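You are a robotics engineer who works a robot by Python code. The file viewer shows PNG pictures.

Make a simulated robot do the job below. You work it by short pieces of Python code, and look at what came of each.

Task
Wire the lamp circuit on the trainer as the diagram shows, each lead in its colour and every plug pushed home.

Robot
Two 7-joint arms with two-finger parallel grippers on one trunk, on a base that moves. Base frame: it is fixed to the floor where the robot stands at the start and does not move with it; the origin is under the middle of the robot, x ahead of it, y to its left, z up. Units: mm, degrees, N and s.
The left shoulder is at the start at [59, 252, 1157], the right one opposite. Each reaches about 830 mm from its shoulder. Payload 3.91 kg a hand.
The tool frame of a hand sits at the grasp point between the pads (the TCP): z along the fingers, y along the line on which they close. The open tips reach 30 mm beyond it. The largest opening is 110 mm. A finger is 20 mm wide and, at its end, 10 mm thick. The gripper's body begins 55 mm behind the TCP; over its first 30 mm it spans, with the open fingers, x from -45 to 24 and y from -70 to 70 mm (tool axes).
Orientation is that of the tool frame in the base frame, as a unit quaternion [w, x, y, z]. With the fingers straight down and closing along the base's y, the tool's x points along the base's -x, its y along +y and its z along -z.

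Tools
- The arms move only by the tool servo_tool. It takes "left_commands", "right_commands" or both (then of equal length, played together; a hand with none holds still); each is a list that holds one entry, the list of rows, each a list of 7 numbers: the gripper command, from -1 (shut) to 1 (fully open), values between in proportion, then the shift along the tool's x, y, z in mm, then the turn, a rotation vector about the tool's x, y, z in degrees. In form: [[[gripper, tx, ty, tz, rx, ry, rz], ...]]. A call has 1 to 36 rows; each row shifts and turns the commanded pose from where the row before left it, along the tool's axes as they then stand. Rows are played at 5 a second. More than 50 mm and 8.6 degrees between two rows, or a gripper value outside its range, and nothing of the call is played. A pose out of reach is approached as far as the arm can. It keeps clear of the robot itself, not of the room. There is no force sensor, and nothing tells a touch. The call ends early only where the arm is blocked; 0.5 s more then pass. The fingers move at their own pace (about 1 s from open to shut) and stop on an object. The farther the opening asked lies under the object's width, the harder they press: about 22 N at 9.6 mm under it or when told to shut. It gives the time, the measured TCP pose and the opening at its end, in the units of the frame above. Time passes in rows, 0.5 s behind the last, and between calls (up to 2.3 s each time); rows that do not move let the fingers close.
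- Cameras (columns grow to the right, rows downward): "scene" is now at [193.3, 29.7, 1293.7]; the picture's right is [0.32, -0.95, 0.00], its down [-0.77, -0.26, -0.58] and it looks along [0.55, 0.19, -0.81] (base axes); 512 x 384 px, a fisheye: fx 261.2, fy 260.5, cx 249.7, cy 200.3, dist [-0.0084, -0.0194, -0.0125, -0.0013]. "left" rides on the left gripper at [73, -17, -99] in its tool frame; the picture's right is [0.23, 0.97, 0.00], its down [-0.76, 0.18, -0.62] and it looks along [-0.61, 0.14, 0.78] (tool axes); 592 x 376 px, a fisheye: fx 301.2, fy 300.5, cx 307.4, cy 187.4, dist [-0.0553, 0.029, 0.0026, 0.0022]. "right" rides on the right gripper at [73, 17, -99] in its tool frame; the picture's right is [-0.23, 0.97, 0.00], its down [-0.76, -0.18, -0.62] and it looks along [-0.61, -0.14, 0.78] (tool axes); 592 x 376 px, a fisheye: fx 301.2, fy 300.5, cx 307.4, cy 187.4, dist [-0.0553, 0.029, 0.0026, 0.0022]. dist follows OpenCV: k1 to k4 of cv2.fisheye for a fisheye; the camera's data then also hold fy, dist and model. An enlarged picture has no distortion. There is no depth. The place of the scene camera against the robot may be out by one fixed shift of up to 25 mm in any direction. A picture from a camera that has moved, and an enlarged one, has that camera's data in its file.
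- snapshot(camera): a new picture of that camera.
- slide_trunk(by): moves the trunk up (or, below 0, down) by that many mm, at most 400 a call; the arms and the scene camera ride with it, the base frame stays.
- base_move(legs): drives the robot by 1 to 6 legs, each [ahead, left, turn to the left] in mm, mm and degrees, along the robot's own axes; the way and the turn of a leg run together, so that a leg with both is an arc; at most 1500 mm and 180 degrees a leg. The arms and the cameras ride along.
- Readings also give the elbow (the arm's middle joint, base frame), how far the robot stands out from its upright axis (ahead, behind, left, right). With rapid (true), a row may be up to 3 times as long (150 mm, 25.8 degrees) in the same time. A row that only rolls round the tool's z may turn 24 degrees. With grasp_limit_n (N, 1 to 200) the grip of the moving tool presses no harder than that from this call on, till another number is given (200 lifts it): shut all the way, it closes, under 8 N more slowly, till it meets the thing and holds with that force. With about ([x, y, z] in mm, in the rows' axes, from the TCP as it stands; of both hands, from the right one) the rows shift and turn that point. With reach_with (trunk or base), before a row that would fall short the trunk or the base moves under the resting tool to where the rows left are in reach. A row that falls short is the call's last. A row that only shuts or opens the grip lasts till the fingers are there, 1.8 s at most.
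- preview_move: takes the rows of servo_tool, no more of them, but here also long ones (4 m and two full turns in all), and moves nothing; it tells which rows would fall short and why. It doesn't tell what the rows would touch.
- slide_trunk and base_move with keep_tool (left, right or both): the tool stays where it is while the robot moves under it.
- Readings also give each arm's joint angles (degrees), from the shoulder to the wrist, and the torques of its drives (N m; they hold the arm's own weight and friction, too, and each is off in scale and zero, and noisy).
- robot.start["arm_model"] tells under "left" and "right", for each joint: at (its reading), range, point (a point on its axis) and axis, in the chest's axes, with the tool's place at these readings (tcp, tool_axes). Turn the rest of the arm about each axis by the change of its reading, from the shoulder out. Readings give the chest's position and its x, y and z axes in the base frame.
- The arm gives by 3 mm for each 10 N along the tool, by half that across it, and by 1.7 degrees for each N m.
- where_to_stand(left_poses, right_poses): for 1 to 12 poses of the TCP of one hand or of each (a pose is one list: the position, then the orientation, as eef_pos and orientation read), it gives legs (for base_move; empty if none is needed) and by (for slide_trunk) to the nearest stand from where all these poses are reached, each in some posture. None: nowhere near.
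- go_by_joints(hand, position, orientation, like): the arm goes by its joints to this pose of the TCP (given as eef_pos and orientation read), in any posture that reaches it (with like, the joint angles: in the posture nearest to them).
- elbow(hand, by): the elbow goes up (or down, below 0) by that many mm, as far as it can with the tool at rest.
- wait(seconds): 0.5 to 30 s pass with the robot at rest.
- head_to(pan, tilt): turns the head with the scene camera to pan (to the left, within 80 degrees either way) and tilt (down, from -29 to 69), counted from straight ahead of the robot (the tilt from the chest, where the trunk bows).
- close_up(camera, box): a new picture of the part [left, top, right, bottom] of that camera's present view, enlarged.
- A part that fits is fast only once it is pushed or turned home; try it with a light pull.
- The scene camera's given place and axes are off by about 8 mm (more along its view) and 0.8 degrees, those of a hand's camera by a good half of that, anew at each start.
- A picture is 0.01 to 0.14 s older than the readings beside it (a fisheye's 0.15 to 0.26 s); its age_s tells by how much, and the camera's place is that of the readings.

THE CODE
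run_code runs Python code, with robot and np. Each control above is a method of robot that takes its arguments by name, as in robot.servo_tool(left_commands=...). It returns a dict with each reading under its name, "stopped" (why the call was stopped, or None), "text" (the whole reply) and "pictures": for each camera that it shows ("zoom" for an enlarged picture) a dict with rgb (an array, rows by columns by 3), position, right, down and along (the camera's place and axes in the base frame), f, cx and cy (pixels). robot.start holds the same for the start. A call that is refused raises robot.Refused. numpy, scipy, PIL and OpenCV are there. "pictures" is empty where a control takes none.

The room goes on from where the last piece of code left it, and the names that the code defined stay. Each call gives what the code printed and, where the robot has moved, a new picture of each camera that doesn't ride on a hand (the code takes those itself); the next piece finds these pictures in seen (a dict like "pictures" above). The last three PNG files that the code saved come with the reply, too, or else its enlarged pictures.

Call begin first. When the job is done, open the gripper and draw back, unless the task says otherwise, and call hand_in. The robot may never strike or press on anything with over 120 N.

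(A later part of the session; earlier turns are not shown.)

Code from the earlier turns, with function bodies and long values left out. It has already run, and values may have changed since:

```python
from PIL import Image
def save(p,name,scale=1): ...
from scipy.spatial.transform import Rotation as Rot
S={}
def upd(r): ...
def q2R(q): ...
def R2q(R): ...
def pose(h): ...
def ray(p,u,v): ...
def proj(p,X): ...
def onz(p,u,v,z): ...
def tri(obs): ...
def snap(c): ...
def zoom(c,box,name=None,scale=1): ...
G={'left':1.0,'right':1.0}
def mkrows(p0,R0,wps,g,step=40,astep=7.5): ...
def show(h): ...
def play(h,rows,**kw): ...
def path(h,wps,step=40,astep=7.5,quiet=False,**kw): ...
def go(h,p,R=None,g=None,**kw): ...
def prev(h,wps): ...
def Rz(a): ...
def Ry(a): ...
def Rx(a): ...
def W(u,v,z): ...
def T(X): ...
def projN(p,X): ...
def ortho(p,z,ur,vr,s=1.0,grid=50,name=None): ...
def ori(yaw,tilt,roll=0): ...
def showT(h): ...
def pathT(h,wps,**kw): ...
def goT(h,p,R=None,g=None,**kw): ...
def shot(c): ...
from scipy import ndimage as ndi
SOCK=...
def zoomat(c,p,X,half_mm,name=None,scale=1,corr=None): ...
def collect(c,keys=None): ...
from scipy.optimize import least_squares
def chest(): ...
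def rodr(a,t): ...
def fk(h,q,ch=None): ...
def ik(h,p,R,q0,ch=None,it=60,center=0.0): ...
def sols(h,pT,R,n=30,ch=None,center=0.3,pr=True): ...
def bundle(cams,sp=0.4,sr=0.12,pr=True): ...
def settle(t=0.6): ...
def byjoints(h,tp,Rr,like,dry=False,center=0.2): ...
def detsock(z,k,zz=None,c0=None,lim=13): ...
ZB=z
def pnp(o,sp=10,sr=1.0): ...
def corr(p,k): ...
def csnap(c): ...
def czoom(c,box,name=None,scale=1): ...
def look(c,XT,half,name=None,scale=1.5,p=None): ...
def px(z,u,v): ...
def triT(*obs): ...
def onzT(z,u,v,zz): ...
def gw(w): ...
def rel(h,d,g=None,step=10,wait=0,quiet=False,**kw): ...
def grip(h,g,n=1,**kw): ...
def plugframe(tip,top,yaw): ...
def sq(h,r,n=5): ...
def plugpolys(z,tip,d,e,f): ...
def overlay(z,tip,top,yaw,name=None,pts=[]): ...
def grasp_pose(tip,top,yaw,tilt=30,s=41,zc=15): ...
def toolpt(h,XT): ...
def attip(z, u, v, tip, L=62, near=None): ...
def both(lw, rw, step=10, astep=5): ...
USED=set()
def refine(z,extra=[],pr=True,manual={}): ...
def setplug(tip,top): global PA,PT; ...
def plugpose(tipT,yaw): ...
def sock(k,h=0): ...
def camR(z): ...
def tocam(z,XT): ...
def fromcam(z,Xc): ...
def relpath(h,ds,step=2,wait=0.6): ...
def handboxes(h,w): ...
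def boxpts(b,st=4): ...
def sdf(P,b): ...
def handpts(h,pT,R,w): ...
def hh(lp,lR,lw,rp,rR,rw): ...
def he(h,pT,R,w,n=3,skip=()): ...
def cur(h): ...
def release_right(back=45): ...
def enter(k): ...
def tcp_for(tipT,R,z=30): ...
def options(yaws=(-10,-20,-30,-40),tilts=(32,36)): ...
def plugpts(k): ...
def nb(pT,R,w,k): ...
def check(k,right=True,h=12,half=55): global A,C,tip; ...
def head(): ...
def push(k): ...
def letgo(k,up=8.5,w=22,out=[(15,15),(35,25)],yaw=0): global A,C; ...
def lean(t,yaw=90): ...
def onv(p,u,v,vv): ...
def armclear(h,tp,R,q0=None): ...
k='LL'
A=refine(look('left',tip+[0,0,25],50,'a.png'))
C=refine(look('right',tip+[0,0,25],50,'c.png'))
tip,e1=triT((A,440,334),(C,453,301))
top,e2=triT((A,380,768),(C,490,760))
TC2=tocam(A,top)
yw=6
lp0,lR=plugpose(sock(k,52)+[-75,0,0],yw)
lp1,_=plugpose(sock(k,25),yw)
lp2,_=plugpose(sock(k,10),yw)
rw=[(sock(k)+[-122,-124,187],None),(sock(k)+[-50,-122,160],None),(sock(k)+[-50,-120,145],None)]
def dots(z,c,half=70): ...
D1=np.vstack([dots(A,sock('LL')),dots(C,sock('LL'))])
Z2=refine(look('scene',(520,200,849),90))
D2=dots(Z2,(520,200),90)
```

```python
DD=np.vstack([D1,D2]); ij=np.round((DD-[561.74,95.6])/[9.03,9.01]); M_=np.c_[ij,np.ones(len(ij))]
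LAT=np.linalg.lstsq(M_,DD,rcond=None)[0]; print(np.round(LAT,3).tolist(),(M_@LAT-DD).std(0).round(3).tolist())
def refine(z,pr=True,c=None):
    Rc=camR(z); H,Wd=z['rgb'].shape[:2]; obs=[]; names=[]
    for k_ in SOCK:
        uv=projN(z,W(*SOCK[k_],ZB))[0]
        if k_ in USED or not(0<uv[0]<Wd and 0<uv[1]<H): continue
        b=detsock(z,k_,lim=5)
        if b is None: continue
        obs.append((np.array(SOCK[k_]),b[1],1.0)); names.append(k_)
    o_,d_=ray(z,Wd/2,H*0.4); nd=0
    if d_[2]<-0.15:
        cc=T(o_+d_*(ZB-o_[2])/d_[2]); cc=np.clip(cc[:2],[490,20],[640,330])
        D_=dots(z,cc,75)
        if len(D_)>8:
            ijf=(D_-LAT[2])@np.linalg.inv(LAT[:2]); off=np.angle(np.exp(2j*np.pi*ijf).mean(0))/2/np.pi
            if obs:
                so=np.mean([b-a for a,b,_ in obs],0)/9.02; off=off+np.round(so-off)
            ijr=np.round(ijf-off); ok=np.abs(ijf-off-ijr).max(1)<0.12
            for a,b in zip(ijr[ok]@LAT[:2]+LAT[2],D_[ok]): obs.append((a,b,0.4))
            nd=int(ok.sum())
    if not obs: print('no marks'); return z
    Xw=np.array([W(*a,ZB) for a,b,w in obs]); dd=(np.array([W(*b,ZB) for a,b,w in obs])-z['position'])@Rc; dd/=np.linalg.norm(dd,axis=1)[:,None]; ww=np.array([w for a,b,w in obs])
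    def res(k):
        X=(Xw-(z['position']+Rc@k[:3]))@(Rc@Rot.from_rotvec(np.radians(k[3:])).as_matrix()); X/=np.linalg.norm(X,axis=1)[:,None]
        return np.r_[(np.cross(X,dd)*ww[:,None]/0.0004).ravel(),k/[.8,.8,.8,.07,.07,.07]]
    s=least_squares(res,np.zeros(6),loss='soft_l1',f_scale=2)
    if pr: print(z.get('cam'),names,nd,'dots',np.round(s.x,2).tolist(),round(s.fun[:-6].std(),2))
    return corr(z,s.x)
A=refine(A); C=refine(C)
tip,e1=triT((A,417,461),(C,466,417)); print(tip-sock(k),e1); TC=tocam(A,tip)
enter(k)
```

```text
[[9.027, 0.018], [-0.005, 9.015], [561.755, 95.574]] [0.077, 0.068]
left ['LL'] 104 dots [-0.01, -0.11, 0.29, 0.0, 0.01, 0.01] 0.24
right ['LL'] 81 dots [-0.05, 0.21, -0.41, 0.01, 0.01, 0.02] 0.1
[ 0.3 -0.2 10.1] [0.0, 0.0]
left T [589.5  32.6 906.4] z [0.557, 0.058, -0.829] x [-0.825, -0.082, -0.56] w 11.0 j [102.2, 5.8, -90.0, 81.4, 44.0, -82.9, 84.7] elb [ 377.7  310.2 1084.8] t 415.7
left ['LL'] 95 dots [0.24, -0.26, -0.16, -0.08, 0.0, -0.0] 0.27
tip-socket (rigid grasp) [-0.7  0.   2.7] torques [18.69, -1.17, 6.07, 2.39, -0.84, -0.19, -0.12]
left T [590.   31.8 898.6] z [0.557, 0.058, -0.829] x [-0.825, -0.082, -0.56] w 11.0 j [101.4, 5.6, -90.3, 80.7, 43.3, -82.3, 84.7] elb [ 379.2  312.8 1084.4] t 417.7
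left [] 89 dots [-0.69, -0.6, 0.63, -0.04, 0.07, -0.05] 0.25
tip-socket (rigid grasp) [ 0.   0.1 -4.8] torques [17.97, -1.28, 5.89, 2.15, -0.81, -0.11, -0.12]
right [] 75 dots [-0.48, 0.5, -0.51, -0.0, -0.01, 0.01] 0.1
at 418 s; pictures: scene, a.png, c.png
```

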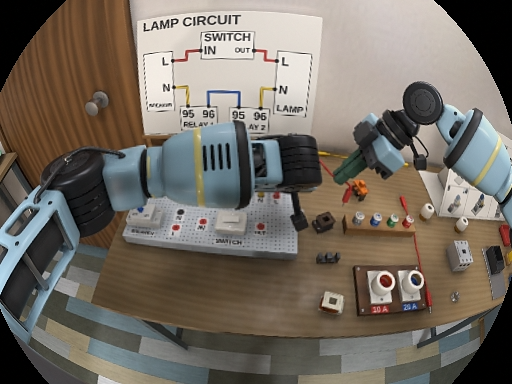

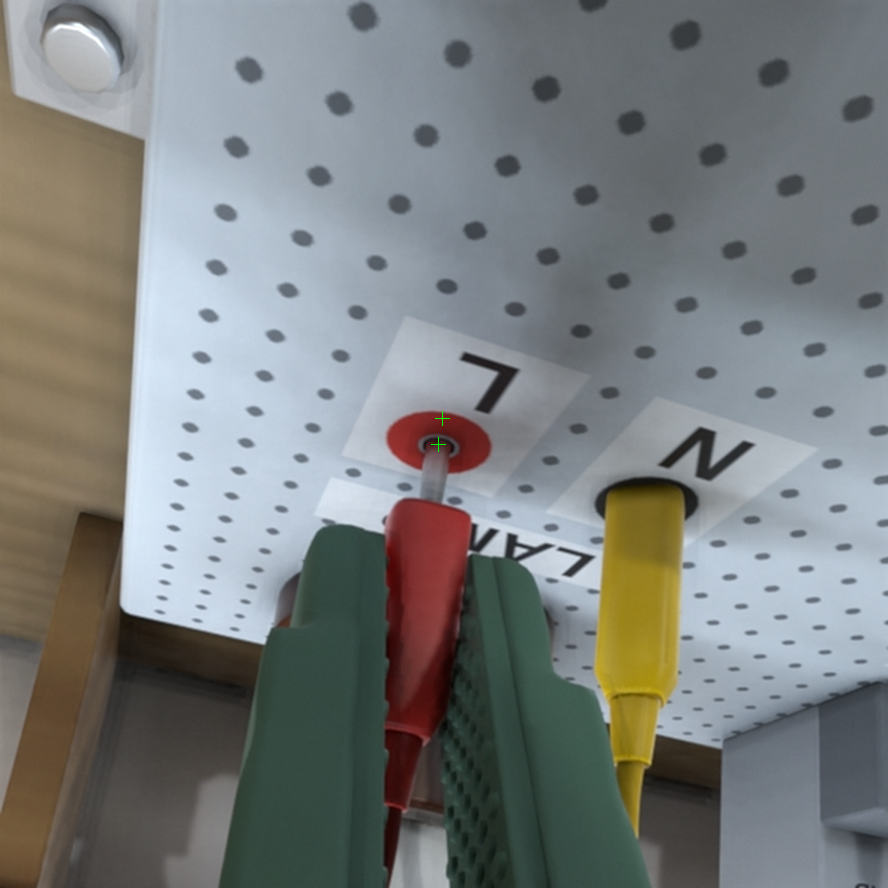

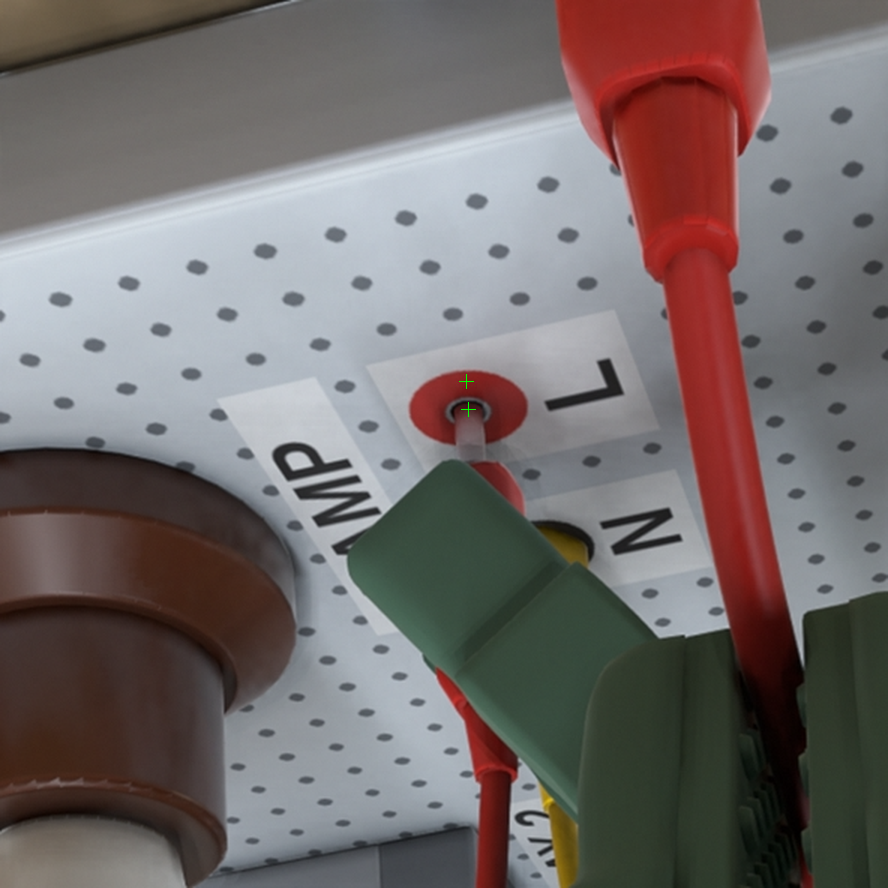

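```python
push(k)
```

```text
left T [590.1  33.4 885.1] z [0.557, 0.058, -0.829] x [-0.825, -0.082, -0.56] w 11.0 j [100.7, 5.3, -91.6, 79.5, 42.9, -80.6, 85.2] elb [ 381.8  307.9 1075.7] t 420.6
left [] 85 dots [0.43, -1.12, -0.13, -0.03, 0.06, -0.03] 0.26
tip-socket (rigid grasp) [  0.1   0.1 -17.6] torques [14.83, -0.83, 3.8, 1.2, -0.54, 0.22, -0.1]
w 11.0
left T [590.5  32.1 885.8] z [0.56, 0.058, -0.827] x [-0.822, -0.084, -0.563] w 11.0 j [100.5, 5.3, -91.6, 79.5, 42.5, -80.5, 85.3] elb [ 379.8  310.9 1077.6] t 421.9
left [] 80 dots [-0.9, -0.87, -0.44, -0.02, 0.05, -0.02] 0.29
tip-socket (rigid grasp) [  0.2   0.1 -18.4] torques [12.13, -0.73, 2.21, 1.06, 0.07, 0.4, -0.1]
left T [590.4  32.2 885.6] z [0.562, 0.06, -0.825] x [-0.821, -0.086, -0.565] w 11.0 j [100.4, 5.3, -91.7, 79.5, 42.2, -80.5, 85.5] elb [ 377.9  309.4 1076.7] t 423.1
left [] 84 dots [-0.8, -0.11, -0.47, -0.08, 0.02, -0.03] 0.29
tip-socket (rigid grasp) [  0.3   0.1 -18.5] torques [9.33, -0.71, 0.85, 0.64, 0.66, 0.5, -0.09]
right [] 65 dots [-0.14, 0.29, -0.26, -0.04, -0.02, -0.07] 0.14
at 423 s; pictures: scene, a.png, c.png
```

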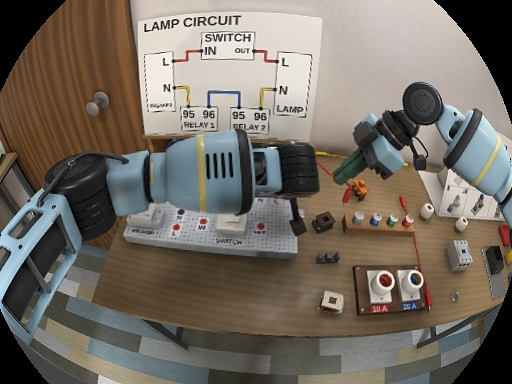

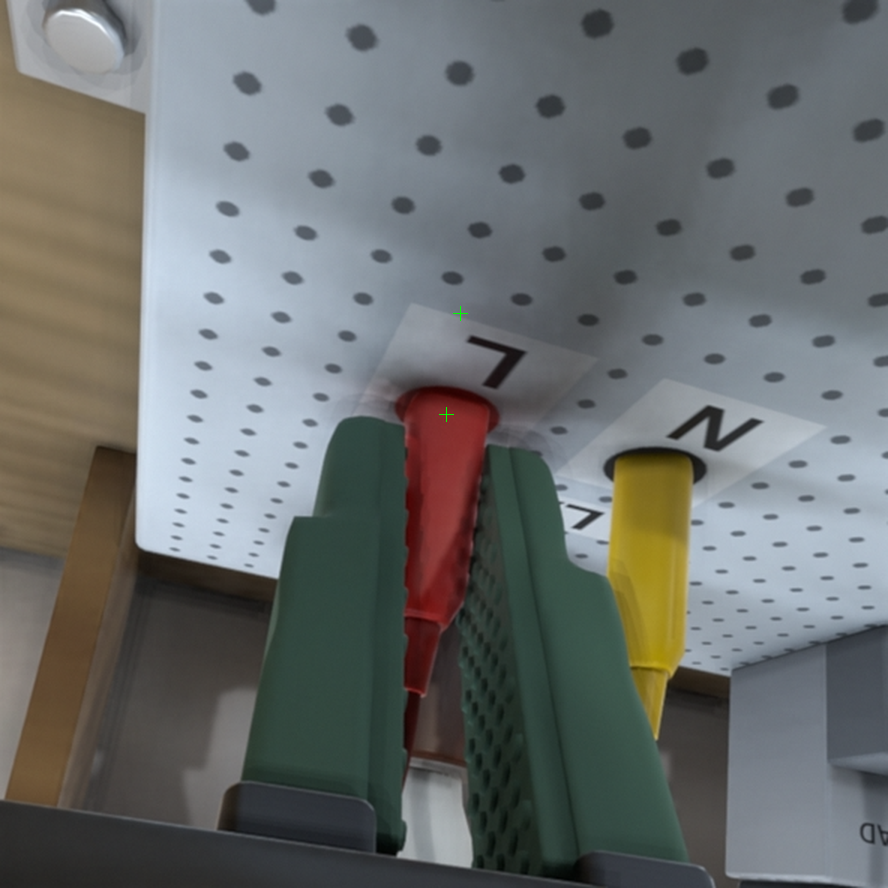

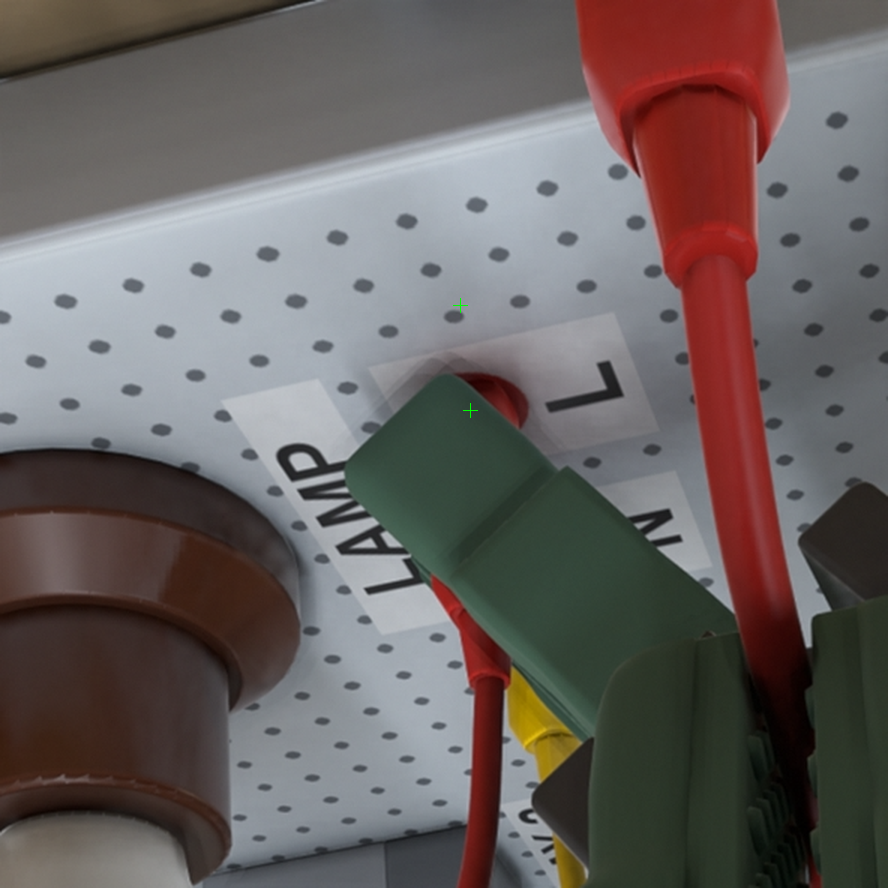

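```python
letgo(k,w=19,out=[(12,15),(40,28)],yaw=10)
lp=np.array([470,45,950.]); lR=ori(-30,35); rp=np.array([530,-42,982.]); rR=ori(90,60)
print(hh(lp,lR,50,rp,rR,3),he('left',lp,lR,50),he('right',rp,rR,3),ik('right',W(*rp),rR,S['right_joint angles'])[:3])
goT('left',(485,55,955),ori(-10,34),gw(50),step=15)
both([(lp,lR)],[(rp,rR)]); settle(2)
A=look('left',(532,-32,910),55,'a.png'); B=look('scene',(532,-32,920),60,'b.png'); C=look('right',(532,-25,925),55,'c.png')
```

```text
left T [590.7  32.2 885.7] z [0.556, 0.056, -0.829] x [-0.825, -0.083, -0.559] w 11.0 j [100.4, 5.4, -91.3, 79.7, 42.6, -80.7, 85.1] elb [ 380.1  308.2 1079.1] t 424.5
width 18.8
left T [540.8  29.  927. ] z [0.556, 0.056, -0.829] x [-0.825, -0.083, -0.559] w 18.8 j [103.1, 7.5, -89.6, 93.2, 44.6, -90.5, 91.4] elb [ 383.2  322.9 1094.8] t 428.3
left [] 87 dots [-0.17, -0.37, 0.43, -0.03, -0.06, 0.01] 0.16
right [] 73 dots [-0.82, -0.69, -0.41, 0.01, -0.05, -0.02] 0.1
[(56.6, 'tip', 'tip'), (60.7, 'mid', 'tip'), (66.6, 'tip', 'mid')] [(50.4, 'tip', 'switch'), (70.7, 'tip', 'board'), (82.5, 'tip', 'archY1')] [(55.0, 'cam', 'fuses'), (71.4, 'cam', 'fusebase'), (83.5, 'cam', 'rack')] (array([ 88.9,  43.6, -67.1,  93.6, 119.4, -55.5, -57.9]), np.float64(2.9349955492393173e-05), np.float64(44.5627811550101))
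left T [483.7  54.  954.6] z [0.551, -0.099, -0.829] x [-0.817, 0.141, -0.559] w 50.0 j [105.3, 17.8, -88.9, 113.0, 47.4, -88.8, 85.1] elb [ 374.8  379.  1106. ] t 429.7
left T [470.8  44.8 950.5] z [0.495, -0.287, -0.82] x [-0.708, 0.414, -0.572] w 50.0 j [105.8, 22.5, -90.5, 116.7, 49.0, -75.7, 68.0] elb [ 369.6  407.4 1108.4] t 431.4
right T [530.4 -43.5 983.3] z [0.0, 0.865, -0.502] x [-0.004, -0.502, -0.865] w 3.2 j [88.9, 43.5, -66.9, 93.3, 119.4, -55.7, -57.8] elb [ 296.4 -404.8 1056.1] t 431.4
at 433 s; pictures: scene, a.png, b.png, c.png
```

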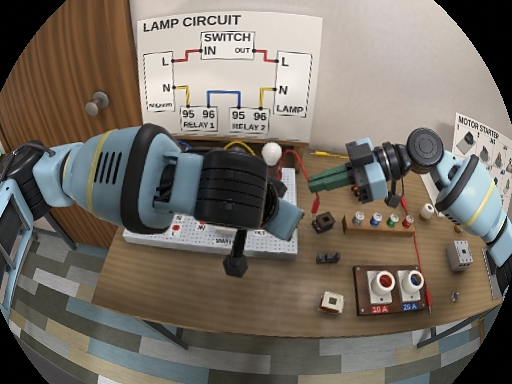

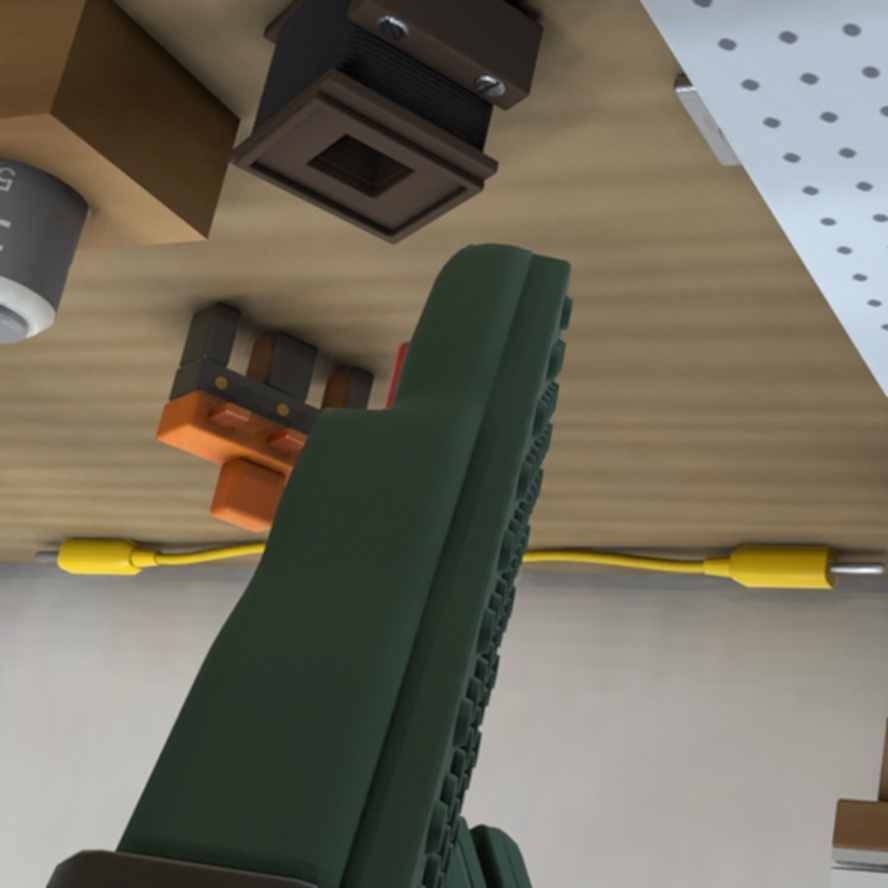

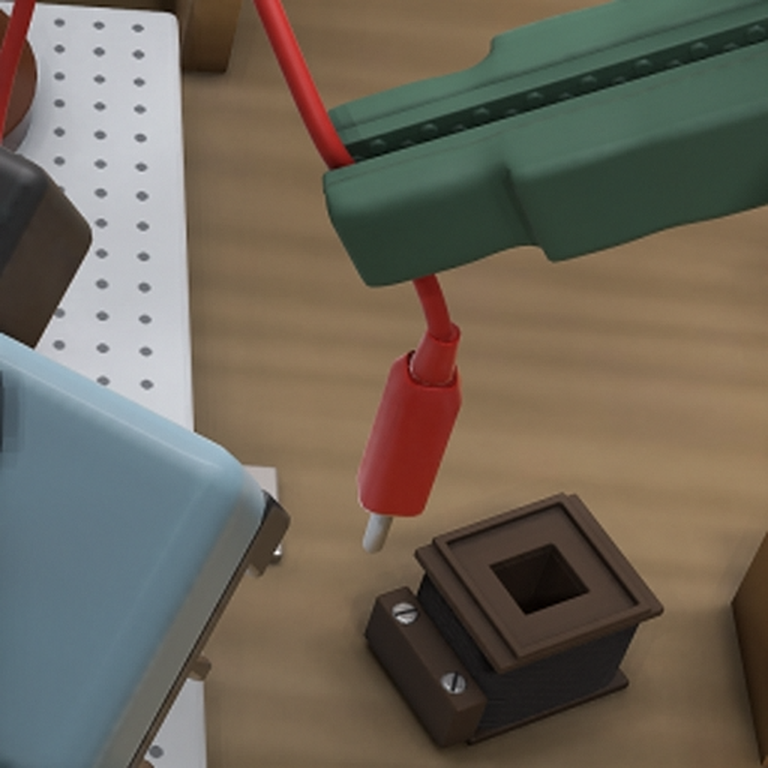

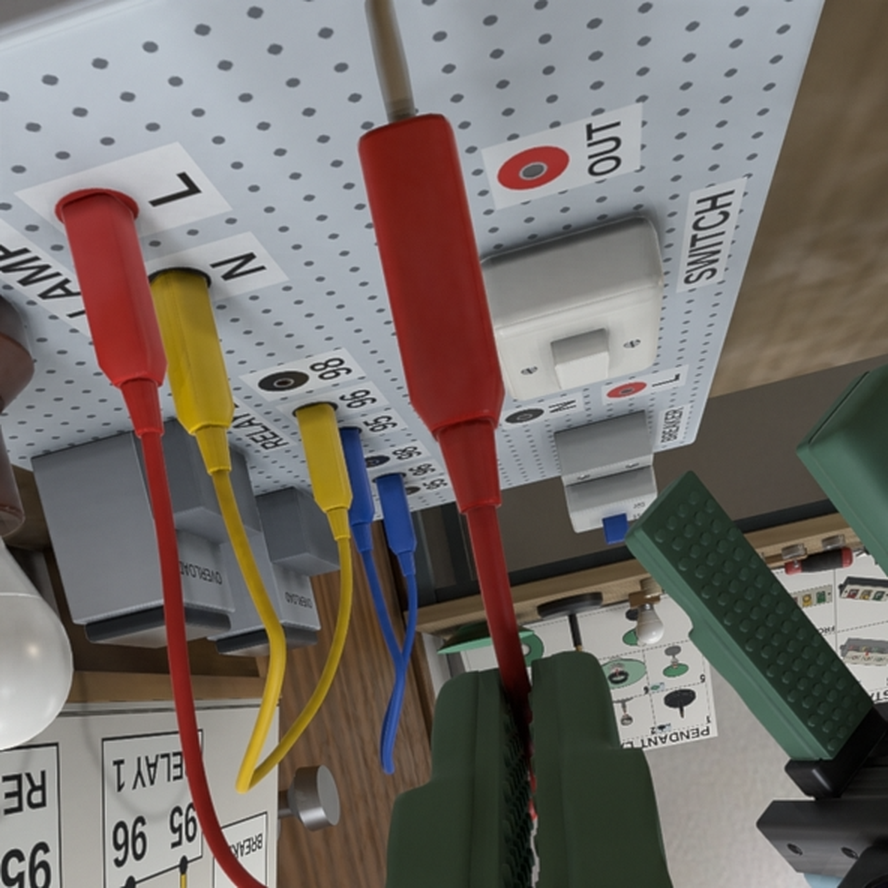

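```python
B=refine(B); C=refine(C)
top,e2=triT((B,443,331),(C,481,508)); print(top,e2)
o_,d_=ray(*px(B,371,551)); print('vertical guess',onzT(B,371,551,top[2]-62))
tip=onzT(B,371,551,top[2]-62)
Image.fromarray(np.hstack([overlay(C,tip,top,y)[0:560,330:540] for y in(-45,-30,-15,0,15,30)])).save('c.png')
options(yaws=(-5,-15,-25,-35),tilts=(34,38))
```

```text
scene [] 30 dots [-0.01, -0.16, 0.02, 0.01, -0.0, -0.0] 0.06
right ['OUT'] 60 dots [0.19, -0.47, -1.89, 0.09, 0.04, 0.03] 0.14
[529.2 -40.2 938.3] [0.0, 0.0]
vertical guess [528.9 -40.3 876.3]
-5 34 [516.9 -39.2 930.1] [(-17.7, 'body', 'body')] [(-17.7, 'body', 'body')] [(37.6, 'tip', 'coil2'), (50.6, 'tip', 'board')] [(50.8, 'tip', 'board')] 23
-5 38 [515.7 -39.  929.2] [(-13.6, 'body', 'body')] [(-13.6, 'body', 'body')] [(37.4, 'tip', 'coil2'), (50.4, 'tip', 'board')] [(50.5, 'tip', 'board')] 23
-15 34 [517.3 -37.  930.1] [(-8.9, 'body', 'body')] [(-8.9, 'body', 'body')] [(37.6, 'tip', 'coil2'), (50.6, 'tip', 'board')] [(50.7, 'tip', 'board')] 26
-15 38 [516.1 -36.7 929.2] [(-4.5, 'body', 'body')] [(-4.5, 'body', 'body')] [(37.4, 'tip', 'coil2'), (50.3, 'tip', 'board')] [(50.5, 'tip', 'board')] 27
-25 34 [518.  -35.  930.1] [(0.9, 'body', 'body')] [(-1.2, 'fbase', 'tip')] [(37.6, 'tip', 'coil2'), (50.6, 'tip', 'board')] [(50.7, 'tip', 'board')] 29
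-25 38 [516.9 -34.5 929.2] [(4.1, 'fbase', 'tip')] [(1.8, 'fbase', 'tip')] [(37.4, 'tip', 'coil2'), (50.4, 'tip', 'board')] [(50.5, 'tip', 'board')] 31
-35 34 [519.1 -33.2 930.1] [(1.7, 'fbase', 'tip')] [(-1.7, 'fbase', 'tip')] [(37.7, 'tip', 'coil2'), (50.7, 'tip', 'board')] [(50.6, 'tip', 'board')] 32
-35 38 [518.1 -32.5 929.2] [(4.8, 'fbase', 'tip')] [(0.7, 'fbase', 'tip')] [(37.4, 'tip', 'coil2'), (50.5, 'tip', 'board')] [(50.4, 'tip', 'board')] 34
at 433 s; pictures: c.png
```

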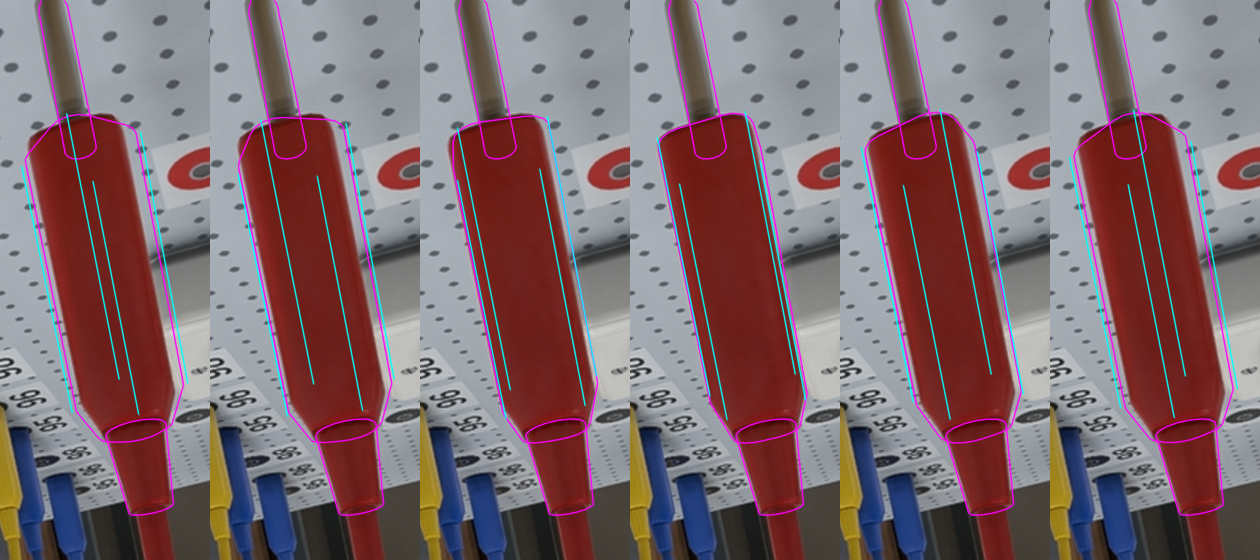

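```python
tl=toolpt('right',top); print(tl)
for tilt,rp in[(75,(520,-20,975)),(85,(515,-18,972))]:
    rR=ori(90,tilt); rp=np.array(rp,float); tp_=rp+T(rR@tl); print(tilt,tp_,he('right',rp,rR,3),ik('right',W(*rp),rR,S['right_joint angles'])[:3])
    for yaw in(-15,-25,-35,-50):
        gp,gR,e=grasp_pose(tp_-[0,0,62],tp_,yaw,37,s=35,zc=22)
        print('  ',yaw,hh(gp,gR,26,rp,rR,3)[:1],hh(gp,gR,12,rp,rR,11)[:1],he('left',gp,gR,26,1),he('left',gp-e*40,gR,26,1))
```

```text
[36.9  1.  25.3]
75 [519.   -5.2 932.8] [(21.1, 'cam', 'fuses'), (39.4, 'cam', 'coil2'), (41.2, 'cam', 'fusebase')] (array([ 78.1,  41.3, -60.2,  93. , 129.5, -50.1, -70.4]), np.float64(1.2686774312322857e-06), np.float64(34.4770246700989))
   -15 [(7.0, 'body', 'body')] [(5.8, 'fbase', 'tip')] [(39.3, 'tip', 'coil2')] [(44.4, 'tip', 'board')]
   -25 [(10.5, 'fbase', 'tip')] [(5.0, 'fbase', 'tip')] [(41.4, 'tip', 'coil2')] [(44.4, 'tip', 'board')]
   -35 [(10.3, 'body', 'tip')] [(6.5, 'fbase', 'tip')] [(43.8, 'tip', 'coil2')] [(44.4, 'tip', 'board')]
   -50 [(9.0, 'body', 'tip')] [(5.2, 'fbase', 'tip')] [(36.8, 'body', 'archY1')] [(44.4, 'tip', 'board')]
85 [514.    3.9 933. ] [(11.9, 'cam', 'coil2'), (16.0, 'cam', 'fuses'), (24.5, 'cam', 'core')] (array([ 71. ,  39.3, -55.1,  91.3, 138. , -50.2, -80.7]), np.float64(1.5437037024798535e-05), np.float64(26.036953770441272))
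   -15 [(9.9, 'fbase', 'fbase')] [(7.7, 'fbase', 'mid')] [(44.6, 'tip', 'board')] [(44.6, 'tip', 'board')]
   -25 [(13.0, 'fbase', 'mid')] [(9.1, 'fbase', 'tip')] [(44.6, 'tip', 'board')] [(44.6, 'tip', 'board')]
   -35 [(13.8, 'body', 'tip')] [(8.2, 'fbase', 'tip')] [(44.6, 'tip', 'board')] [(44.6, 'tip', 'board')]
   -50 [(13.9, 'body', 'tip')] [(8.4, 'fbase', 'tip')] [(41.8, 'body', 'archY1')] [(43.9, 'mid', 'switch')]
at 433 s; pictures: none, as the robot has not moved
```

```python
rp=np.array([522,-20,976.]); rR=ori(90,78); lp=np.array([465,40,945.]); lR=ori(-25,37)
print(hh(lp,lR,60,rp,rR,3),he('right',rp,rR,3),he('left',lp,lR,60))
G['left']=gw(60)
both([(lp,lR)],[(rp,rR)],step=6,astep=3); settle(2.5)
pc=rp+T(rR@tl)-[0,0,30]
A=refine(look('left',pc,55,'a.png')); B=refine(look('scene',pc,60,'b.png')); C=refine(look('right',pc,55,'c.png'))
```

```text
[(47.2, 'tip', 'tip'), (47.3, 'tip', 'mid'), (47.4, 'mid', 'mid')] [(16.7, 'cam', 'fuses'), (32.9, 'cam', 'coil2'), (40.0, 'cam', 'rack')] [(45.6, 'tip', 'switch'), (66.0, 'tip', 'board'), (84.8, 'tip', 'core')]
left T [464.8  39.9 944.7] z [0.549, -0.255, -0.796] x [-0.723, 0.333, -0.605] w 60.1 j [103.9, 20.5, -91.3, 118.0, 43.0, -79.7, 76.0] elb [ 369.6  397.  1099.6] t 435.2
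right T [520.5 -19.1 975.3] z [-0.0, 0.978, -0.209] x [0.005, -0.209, -0.978] w 3.2 j [76.0, 40.2, -58.4, 91.7, 131.7, -50.4, -73.6] elb [ 276.7 -393.1 1003.3] t 435.2
left [] 71 dots [0.06, -0.03, 0.52, -0.01, 0.03, -0.0] 0.11
scene [] 24 dots [0.01, -0.13, -0.01, 0.01, 0.0, -0.0] 0.05
right ['R2_98'] 0 dots [-0.39, 0.29, 0.06, -0.01, -0.01, -0.01] 0.0
at 438 s; pictures: scene, a.png, b.png, c.png
```

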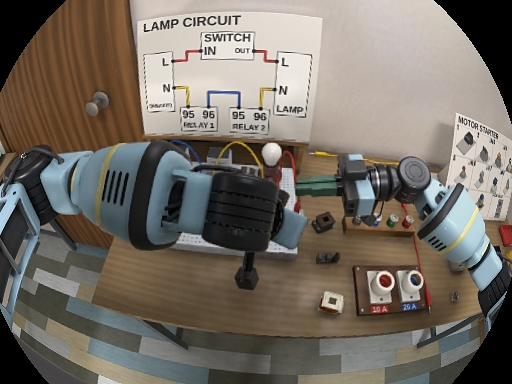

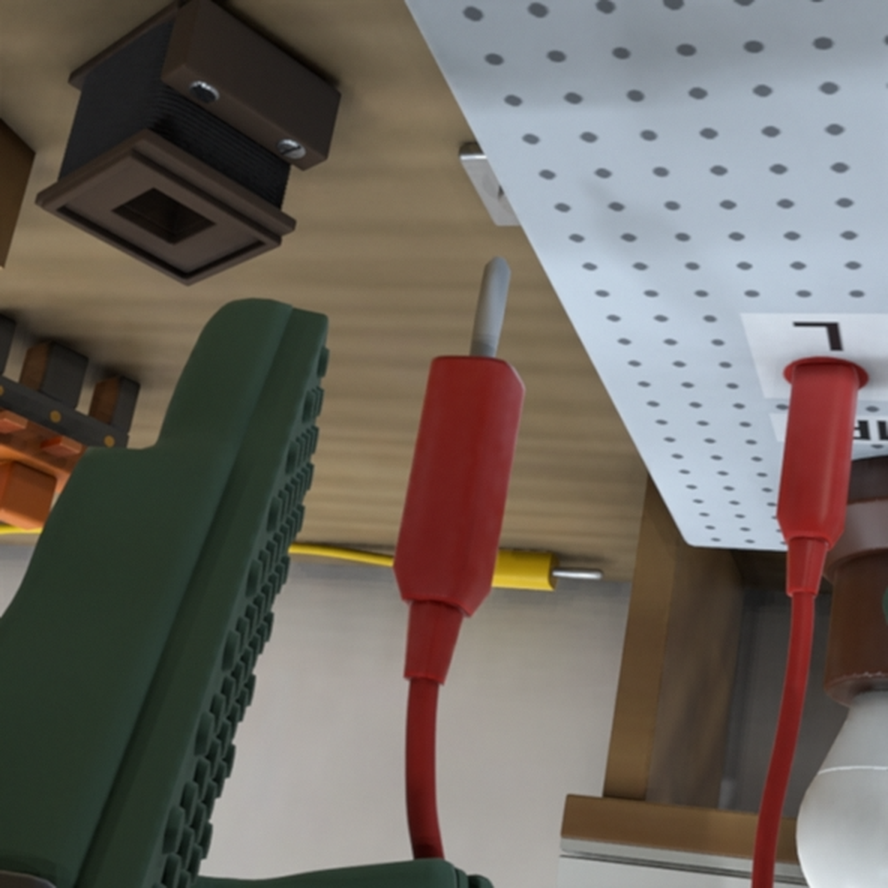

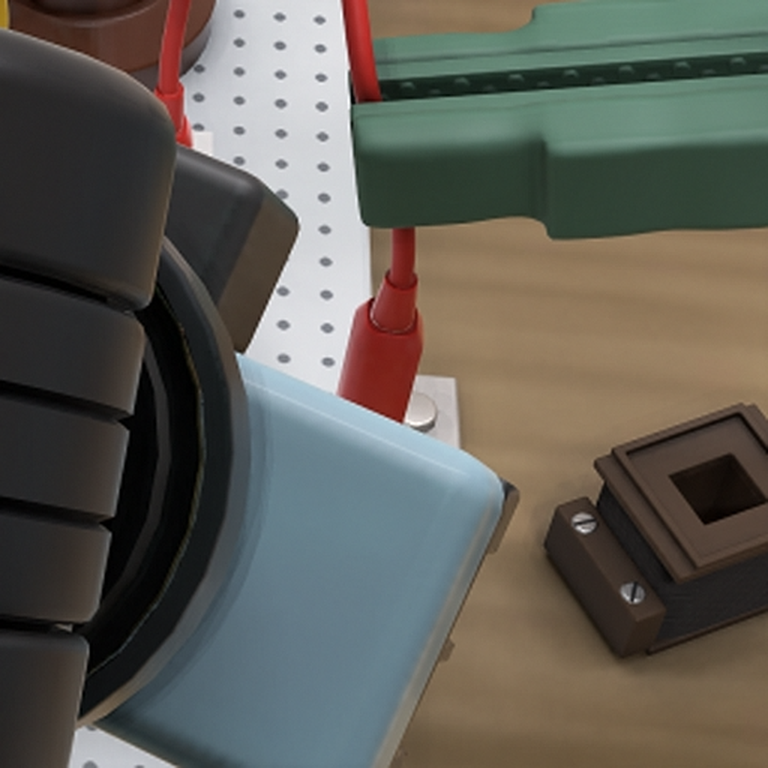

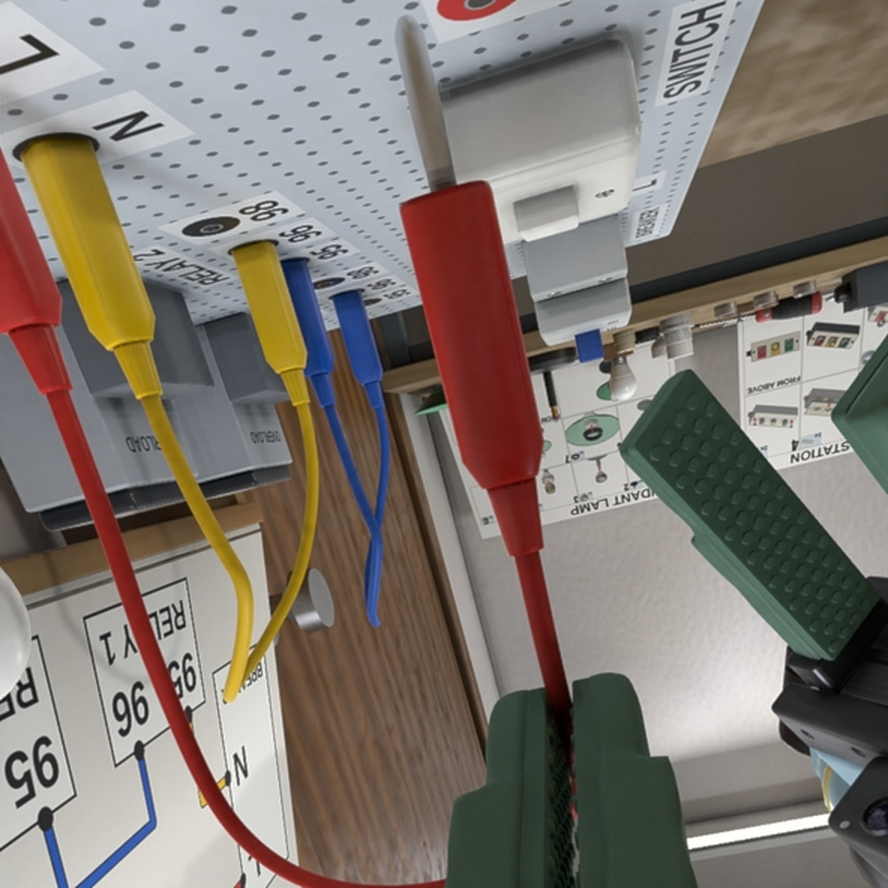

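```python
tip,e1=triT((A,499,258),(C,406,17)); top,e2=triT((A,425,679),(C,526,552),(B,403,280)); print(tip,e1,top,e2,np.linalg.norm(tip-top))
options(yaws=(-15,-22,-30),tilts=(35,38))
gp,gR,e=grasp_pose(tip,top,-20,37,s=35,zc=22)
goT('left',gp-e*38+[0,0,4],gR,gw(27),step=10,astep=5); settle()
goT('left',gp-e*14,gR,step=8); settle(0.8)
A=refine(look('left',(tip+top)/2,50)); C=refine(look('right',(tip+top)/2,50))
overlay(A,tip,top,-8,'a.png'); overlay(C,tip,top,-8,'c.png');
```

```text
[520.6  -3.1 872.3] [0.1, 0.1] [520.7  -3.3 934.2] [0.2, 0.1, 0.3] 61.98522683689996
-15 35 [508.5  -0.  925.8] [(6.6, 'body', 'fbase')] [(2.6, 'fbase', 'tip')] [(41.8, 'tip', 'coil2'), (46.5, 'tip', 'board')] [(46.5, 'tip', 'board')] 33
-15 38 [507.6   0.2 925.1] [(9.4, 'body', 'body')] [(5.3, 'fbase', 'tip')] [(41.5, 'tip', 'coil2'), (46.3, 'tip', 'board')] [(46.4, 'tip', 'board')] 33
-22 35 [509.    1.4 925.8] [(8.4, 'fbase', 'mid')] [(2.3, 'fbase', 'tip')] [(43.2, 'tip', 'coil2'), (46.5, 'tip', 'board')] [(46.6, 'tip', 'board')] 35
-22 38 [508.1   1.8 925.1] [(10.3, 'fbase', 'tip')] [(4.8, 'fbase', 'tip')] [(42.7, 'tip', 'coil2'), (46.3, 'tip', 'board')] [(46.4, 'tip', 'board')] 36
-30 35 [509.7   3.  925.8] [(9.0, 'body', 'tip')] [(4.2, 'fbase', 'tip')] [(45.0, 'tip', 'coil2'), (46.5, 'tip', 'board')] [(46.6, 'tip', 'board')] 38
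-30 38 [508.9   3.5 925.1] [(11.5, 'body', 'tip')] [(5.9, 'fbase', 'tip')] [(44.5, 'tip', 'coil2'), (46.3, 'tip', 'board')] [(46.4, 'tip', 'board')] 39
left T [471.8  14.2 929.5] z [0.558, -0.205, -0.804] x [-0.754, 0.279, -0.594] w 27.0 j [102.1, 14.3, -91.7, 111.5, 41.3, -82.4, 79.6] elb [ 377.3  361.5 1087.6] t 439.0
left T [495.9   6.7 924. ] z [0.567, -0.2, -0.799] x [-0.75, 0.274, -0.602] w 27.0 j [102.6, 12.7, -92.3, 105.9, 41.5, -79.3, 77.6] elb [ 378.7  349.5 1093.5] t 440.8
left [] 61 dots [-0.19, 0.87, -0.62, -0.07, 0.04, -0.02] 0.14
right ['R2_98'] 0 dots [-0.47, 0.31, 0.04, -0.01, -0.01, -0.01] 0.01
at 442 s; pictures: scene, a.png, c.png
```

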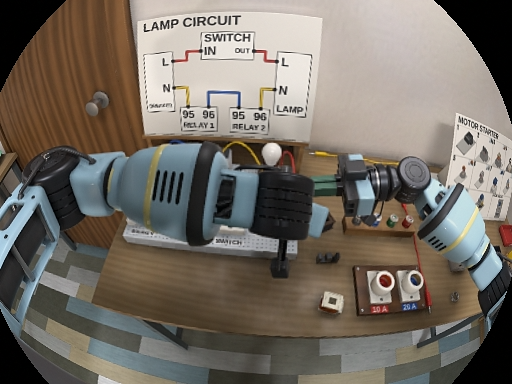

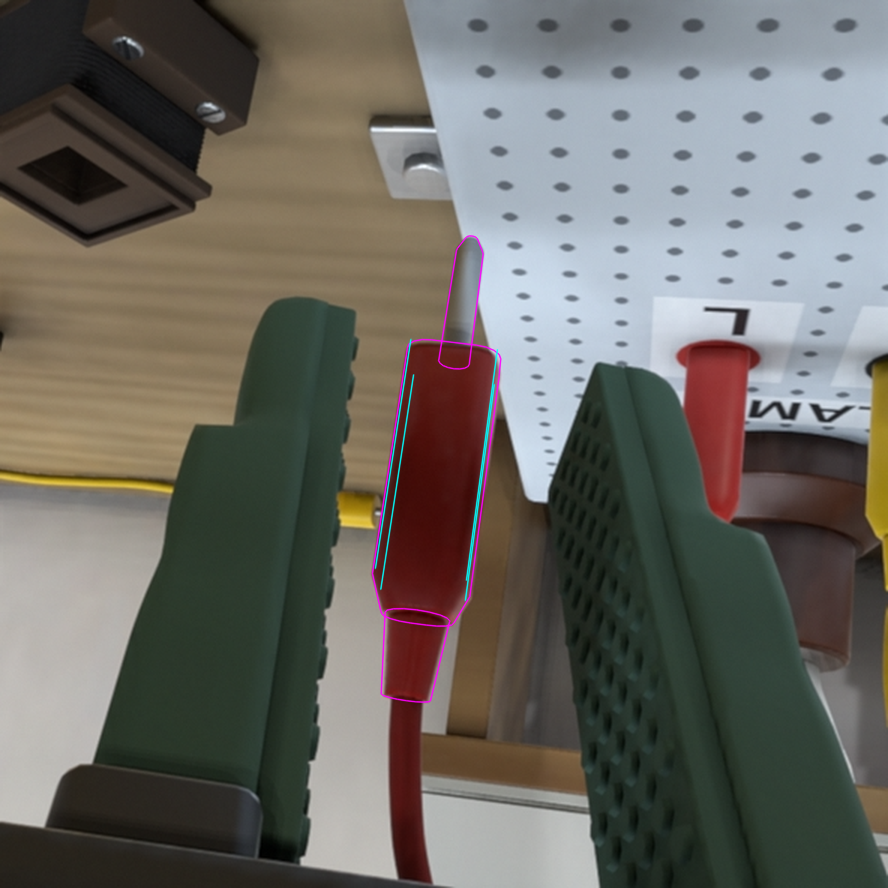

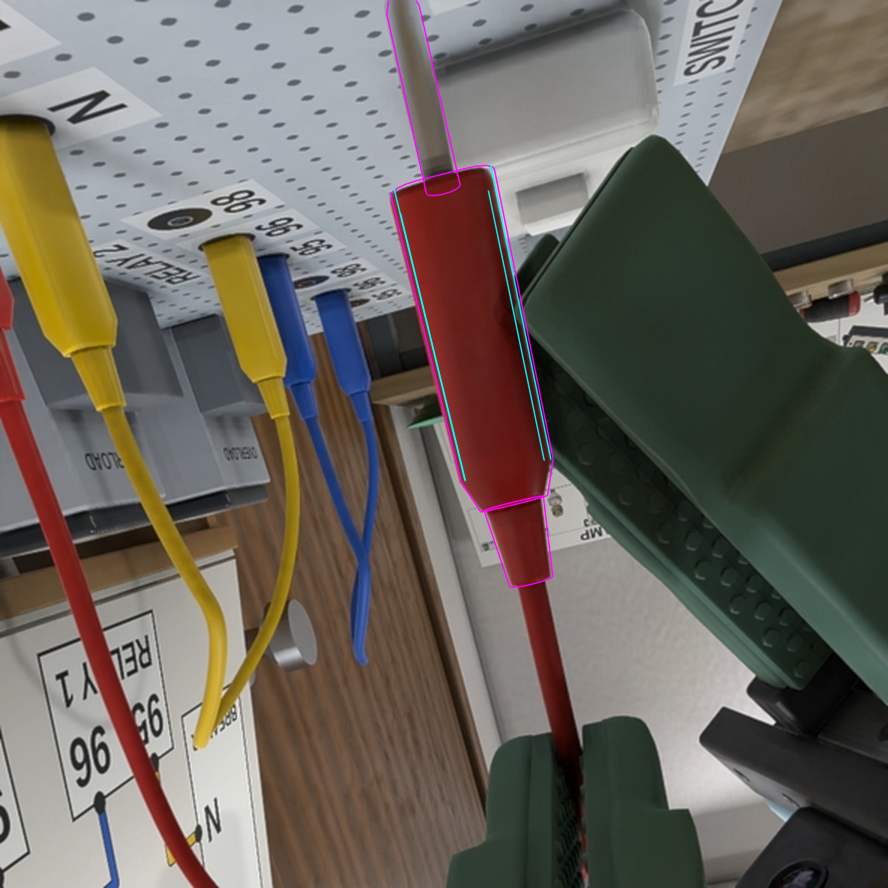

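```python
goT('left',gp,gR,step=5); settle()
print(toolpt('left',tip),toolpt('left',top))
grip('left',gw(18)); grip('left',-1,2); settle()
assert 9<S['left_gripper_width']<15
release_right(40)
k='OUT'
rp=np.array([515,-112,975.]); rR=ori(90,35)
print(he('right',rp,rR,60),hh(*cur('left'),rp,rR,60))
pathT('right',[((520,-95,1005),ori(90,60)),(rp,rR,gw(60))],step=12,astep=5); settle()
A=refine(look('left',(tip+top)/2,55,'a.png')); C=refine(look('right',(tip+top)/2,55,'c.png'))
```

```text
left T [507.2   0.8 924.5] z [0.568, -0.198, -0.799] x [-0.751, 0.273, -0.602] w 27.0 j [102.7, 11.7, -91.8, 102.8, 42.1, -78.1, 75.9] elb [ 379.6  344.4 1089.3] t 442.4
[20.2  0.7 50.2] [-17.2   0.9   0.8]
width 17.8
width 11.9
width 11.6
right T [521.9 -58.8 982.9] z [0.0, 0.977, -0.212] x [0.003, -0.212, -0.977] w 11.5 j [74.7, 44.2, -55.1, 91.7, 133.9, -54.8, -74.9] elb [ 261.3 -412.5 1011.2] t 447.5
[(77.6, 'tip', 'fuses'), (78.4, 'tip', 'fusebase'), (82.7, 'tip', 'coil2')] [(36.6, 'body', 'tip'), (37.6, 'body', 'mid'), (47.7, 'body', 'fbase')]
right T [ 515.2 -110.2  975.9] z [-0.003, 0.576, -0.817] x [-0.007, -0.817, -0.576] w 60.2 j [99.6, 48.9, -74.0, 98.8, 105.3, -70.2, -44.7] elb [ 289.4 -430.  1103.8] t 449.7
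left [] 99 dots [0.03, -0.94, 0.12, 0.02, 0.08, -0.0] 0.19
right ['R2_98'] 155 dots [0.09, 1.4, -0.9, 0.03, 0.02, 0.06] 0.1
at 450 s; pictures: scene, a.png, c.png
```

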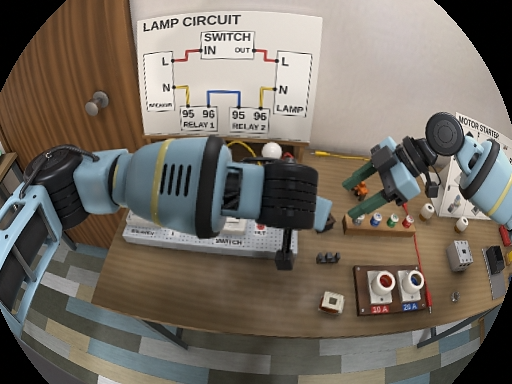

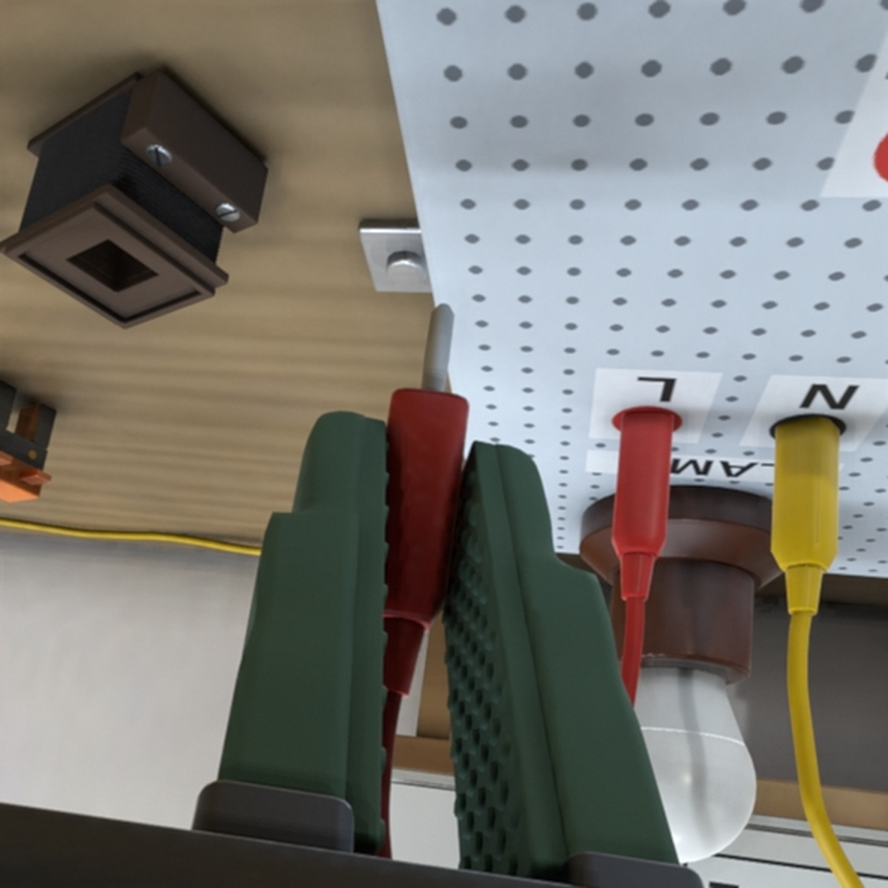

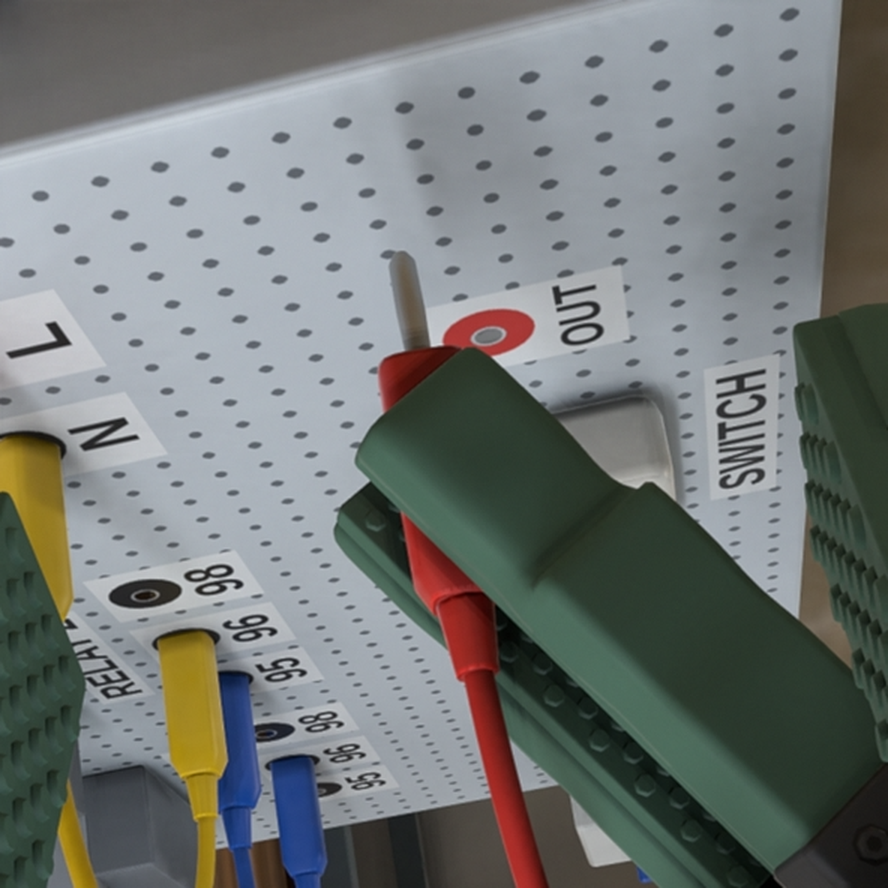

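```python
tip,e1=triT((A,444,305),(C,401,252)); top,e2=triT((A,392,690),(C,478,673)); print(tip,e1,top,e2,np.linalg.norm(tip-top))
setplug(tip,top); TC=tocam(A,tip); TC2=tocam(A,top)
yw=0
lp1,lR=plugpose(sock(k,25)+[0,-8,0],yw); lp2,_=plugpose(sock(k,10),yw); lp3,_=plugpose(sock(k,-18),yw)
print(he('left',lp3,lR,12,4),he('left',lp3,lR,20,2),hh(lp2,lR,12,*cur('right')),ik('left',W(*lp3),lR,S['left_joint angles'])[:3])
pathT('left',[(lp1,lR),(lp2,lR)],step=8,astep=4)
goT('right',(512,-65,965),ori(90,35),step=12); settle(0.8)
check(k,h=20); print(fromcam(A,TC2)-tip)
```

```text
[520.4  -4.4 872. ] [0.1, 0.1] [519.3  -4.  933.9] [0.1, 0.1] 61.97066426599716
PT [20.3 -0.5 50.6] PA [0.587, -0.005, 0.81] angle 35.9
[(4.6, 'tip', 'board'), (5.2, 'mid', 'switch'), (32.4, 'tip', 'table'), (68.7, 'tip', 'plugLN')] [(1.2, 'mid', 'switch'), (4.6, 'tip', 'board')] [(79.2, 'body', 'tip'), (89.8, 'body', 'mid'), (99.0, 'body', 'tip')] (array([ 98.2,  16.2, -93.6, 106.9,  36.6, -88.7,  93. ]), np.float64(1.0423168629857502e-06), np.float64(26.276485053082652))
left T [501.9  64.6 911.7] z [0.583, 0.003, -0.813] x [-0.813, 0.009, -0.582] w 11.8 j [100.1, 16.2, -91.0, 107.7, 39.7, -90.9, 91.2] elb [ 371.3  371.3 1077.1] t 452.9
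right T [511.2 -66.6 964.6] z [0.002, 0.57, -0.822] x [0.001, -0.822, -0.57] w 60.2 j [98.8, 43.7, -75.3, 99.9, 100.5, -67.5, -38.9] elb [ 309.9 -402.8 1092.3] t 454.2
left ['OUT', 'R2_98'] 121 dots [-1.57, 0.49, 0.37, -0.03, -0.02, 0.08] 0.26
tip-socket (rigid grasp) [-0.1  0.1  9.6] torques [16.18, -0.8, 6.31, 2.62, -0.87, -0.26, -0.11]
right ['OUT'] 140 dots [-0.05, 1.05, -0.19, 0.07, -0.06, 0.02] 0.11
[ 0.3 -0.2 62. ]
at 455 s; pictures: scene, a.png, c.png
```

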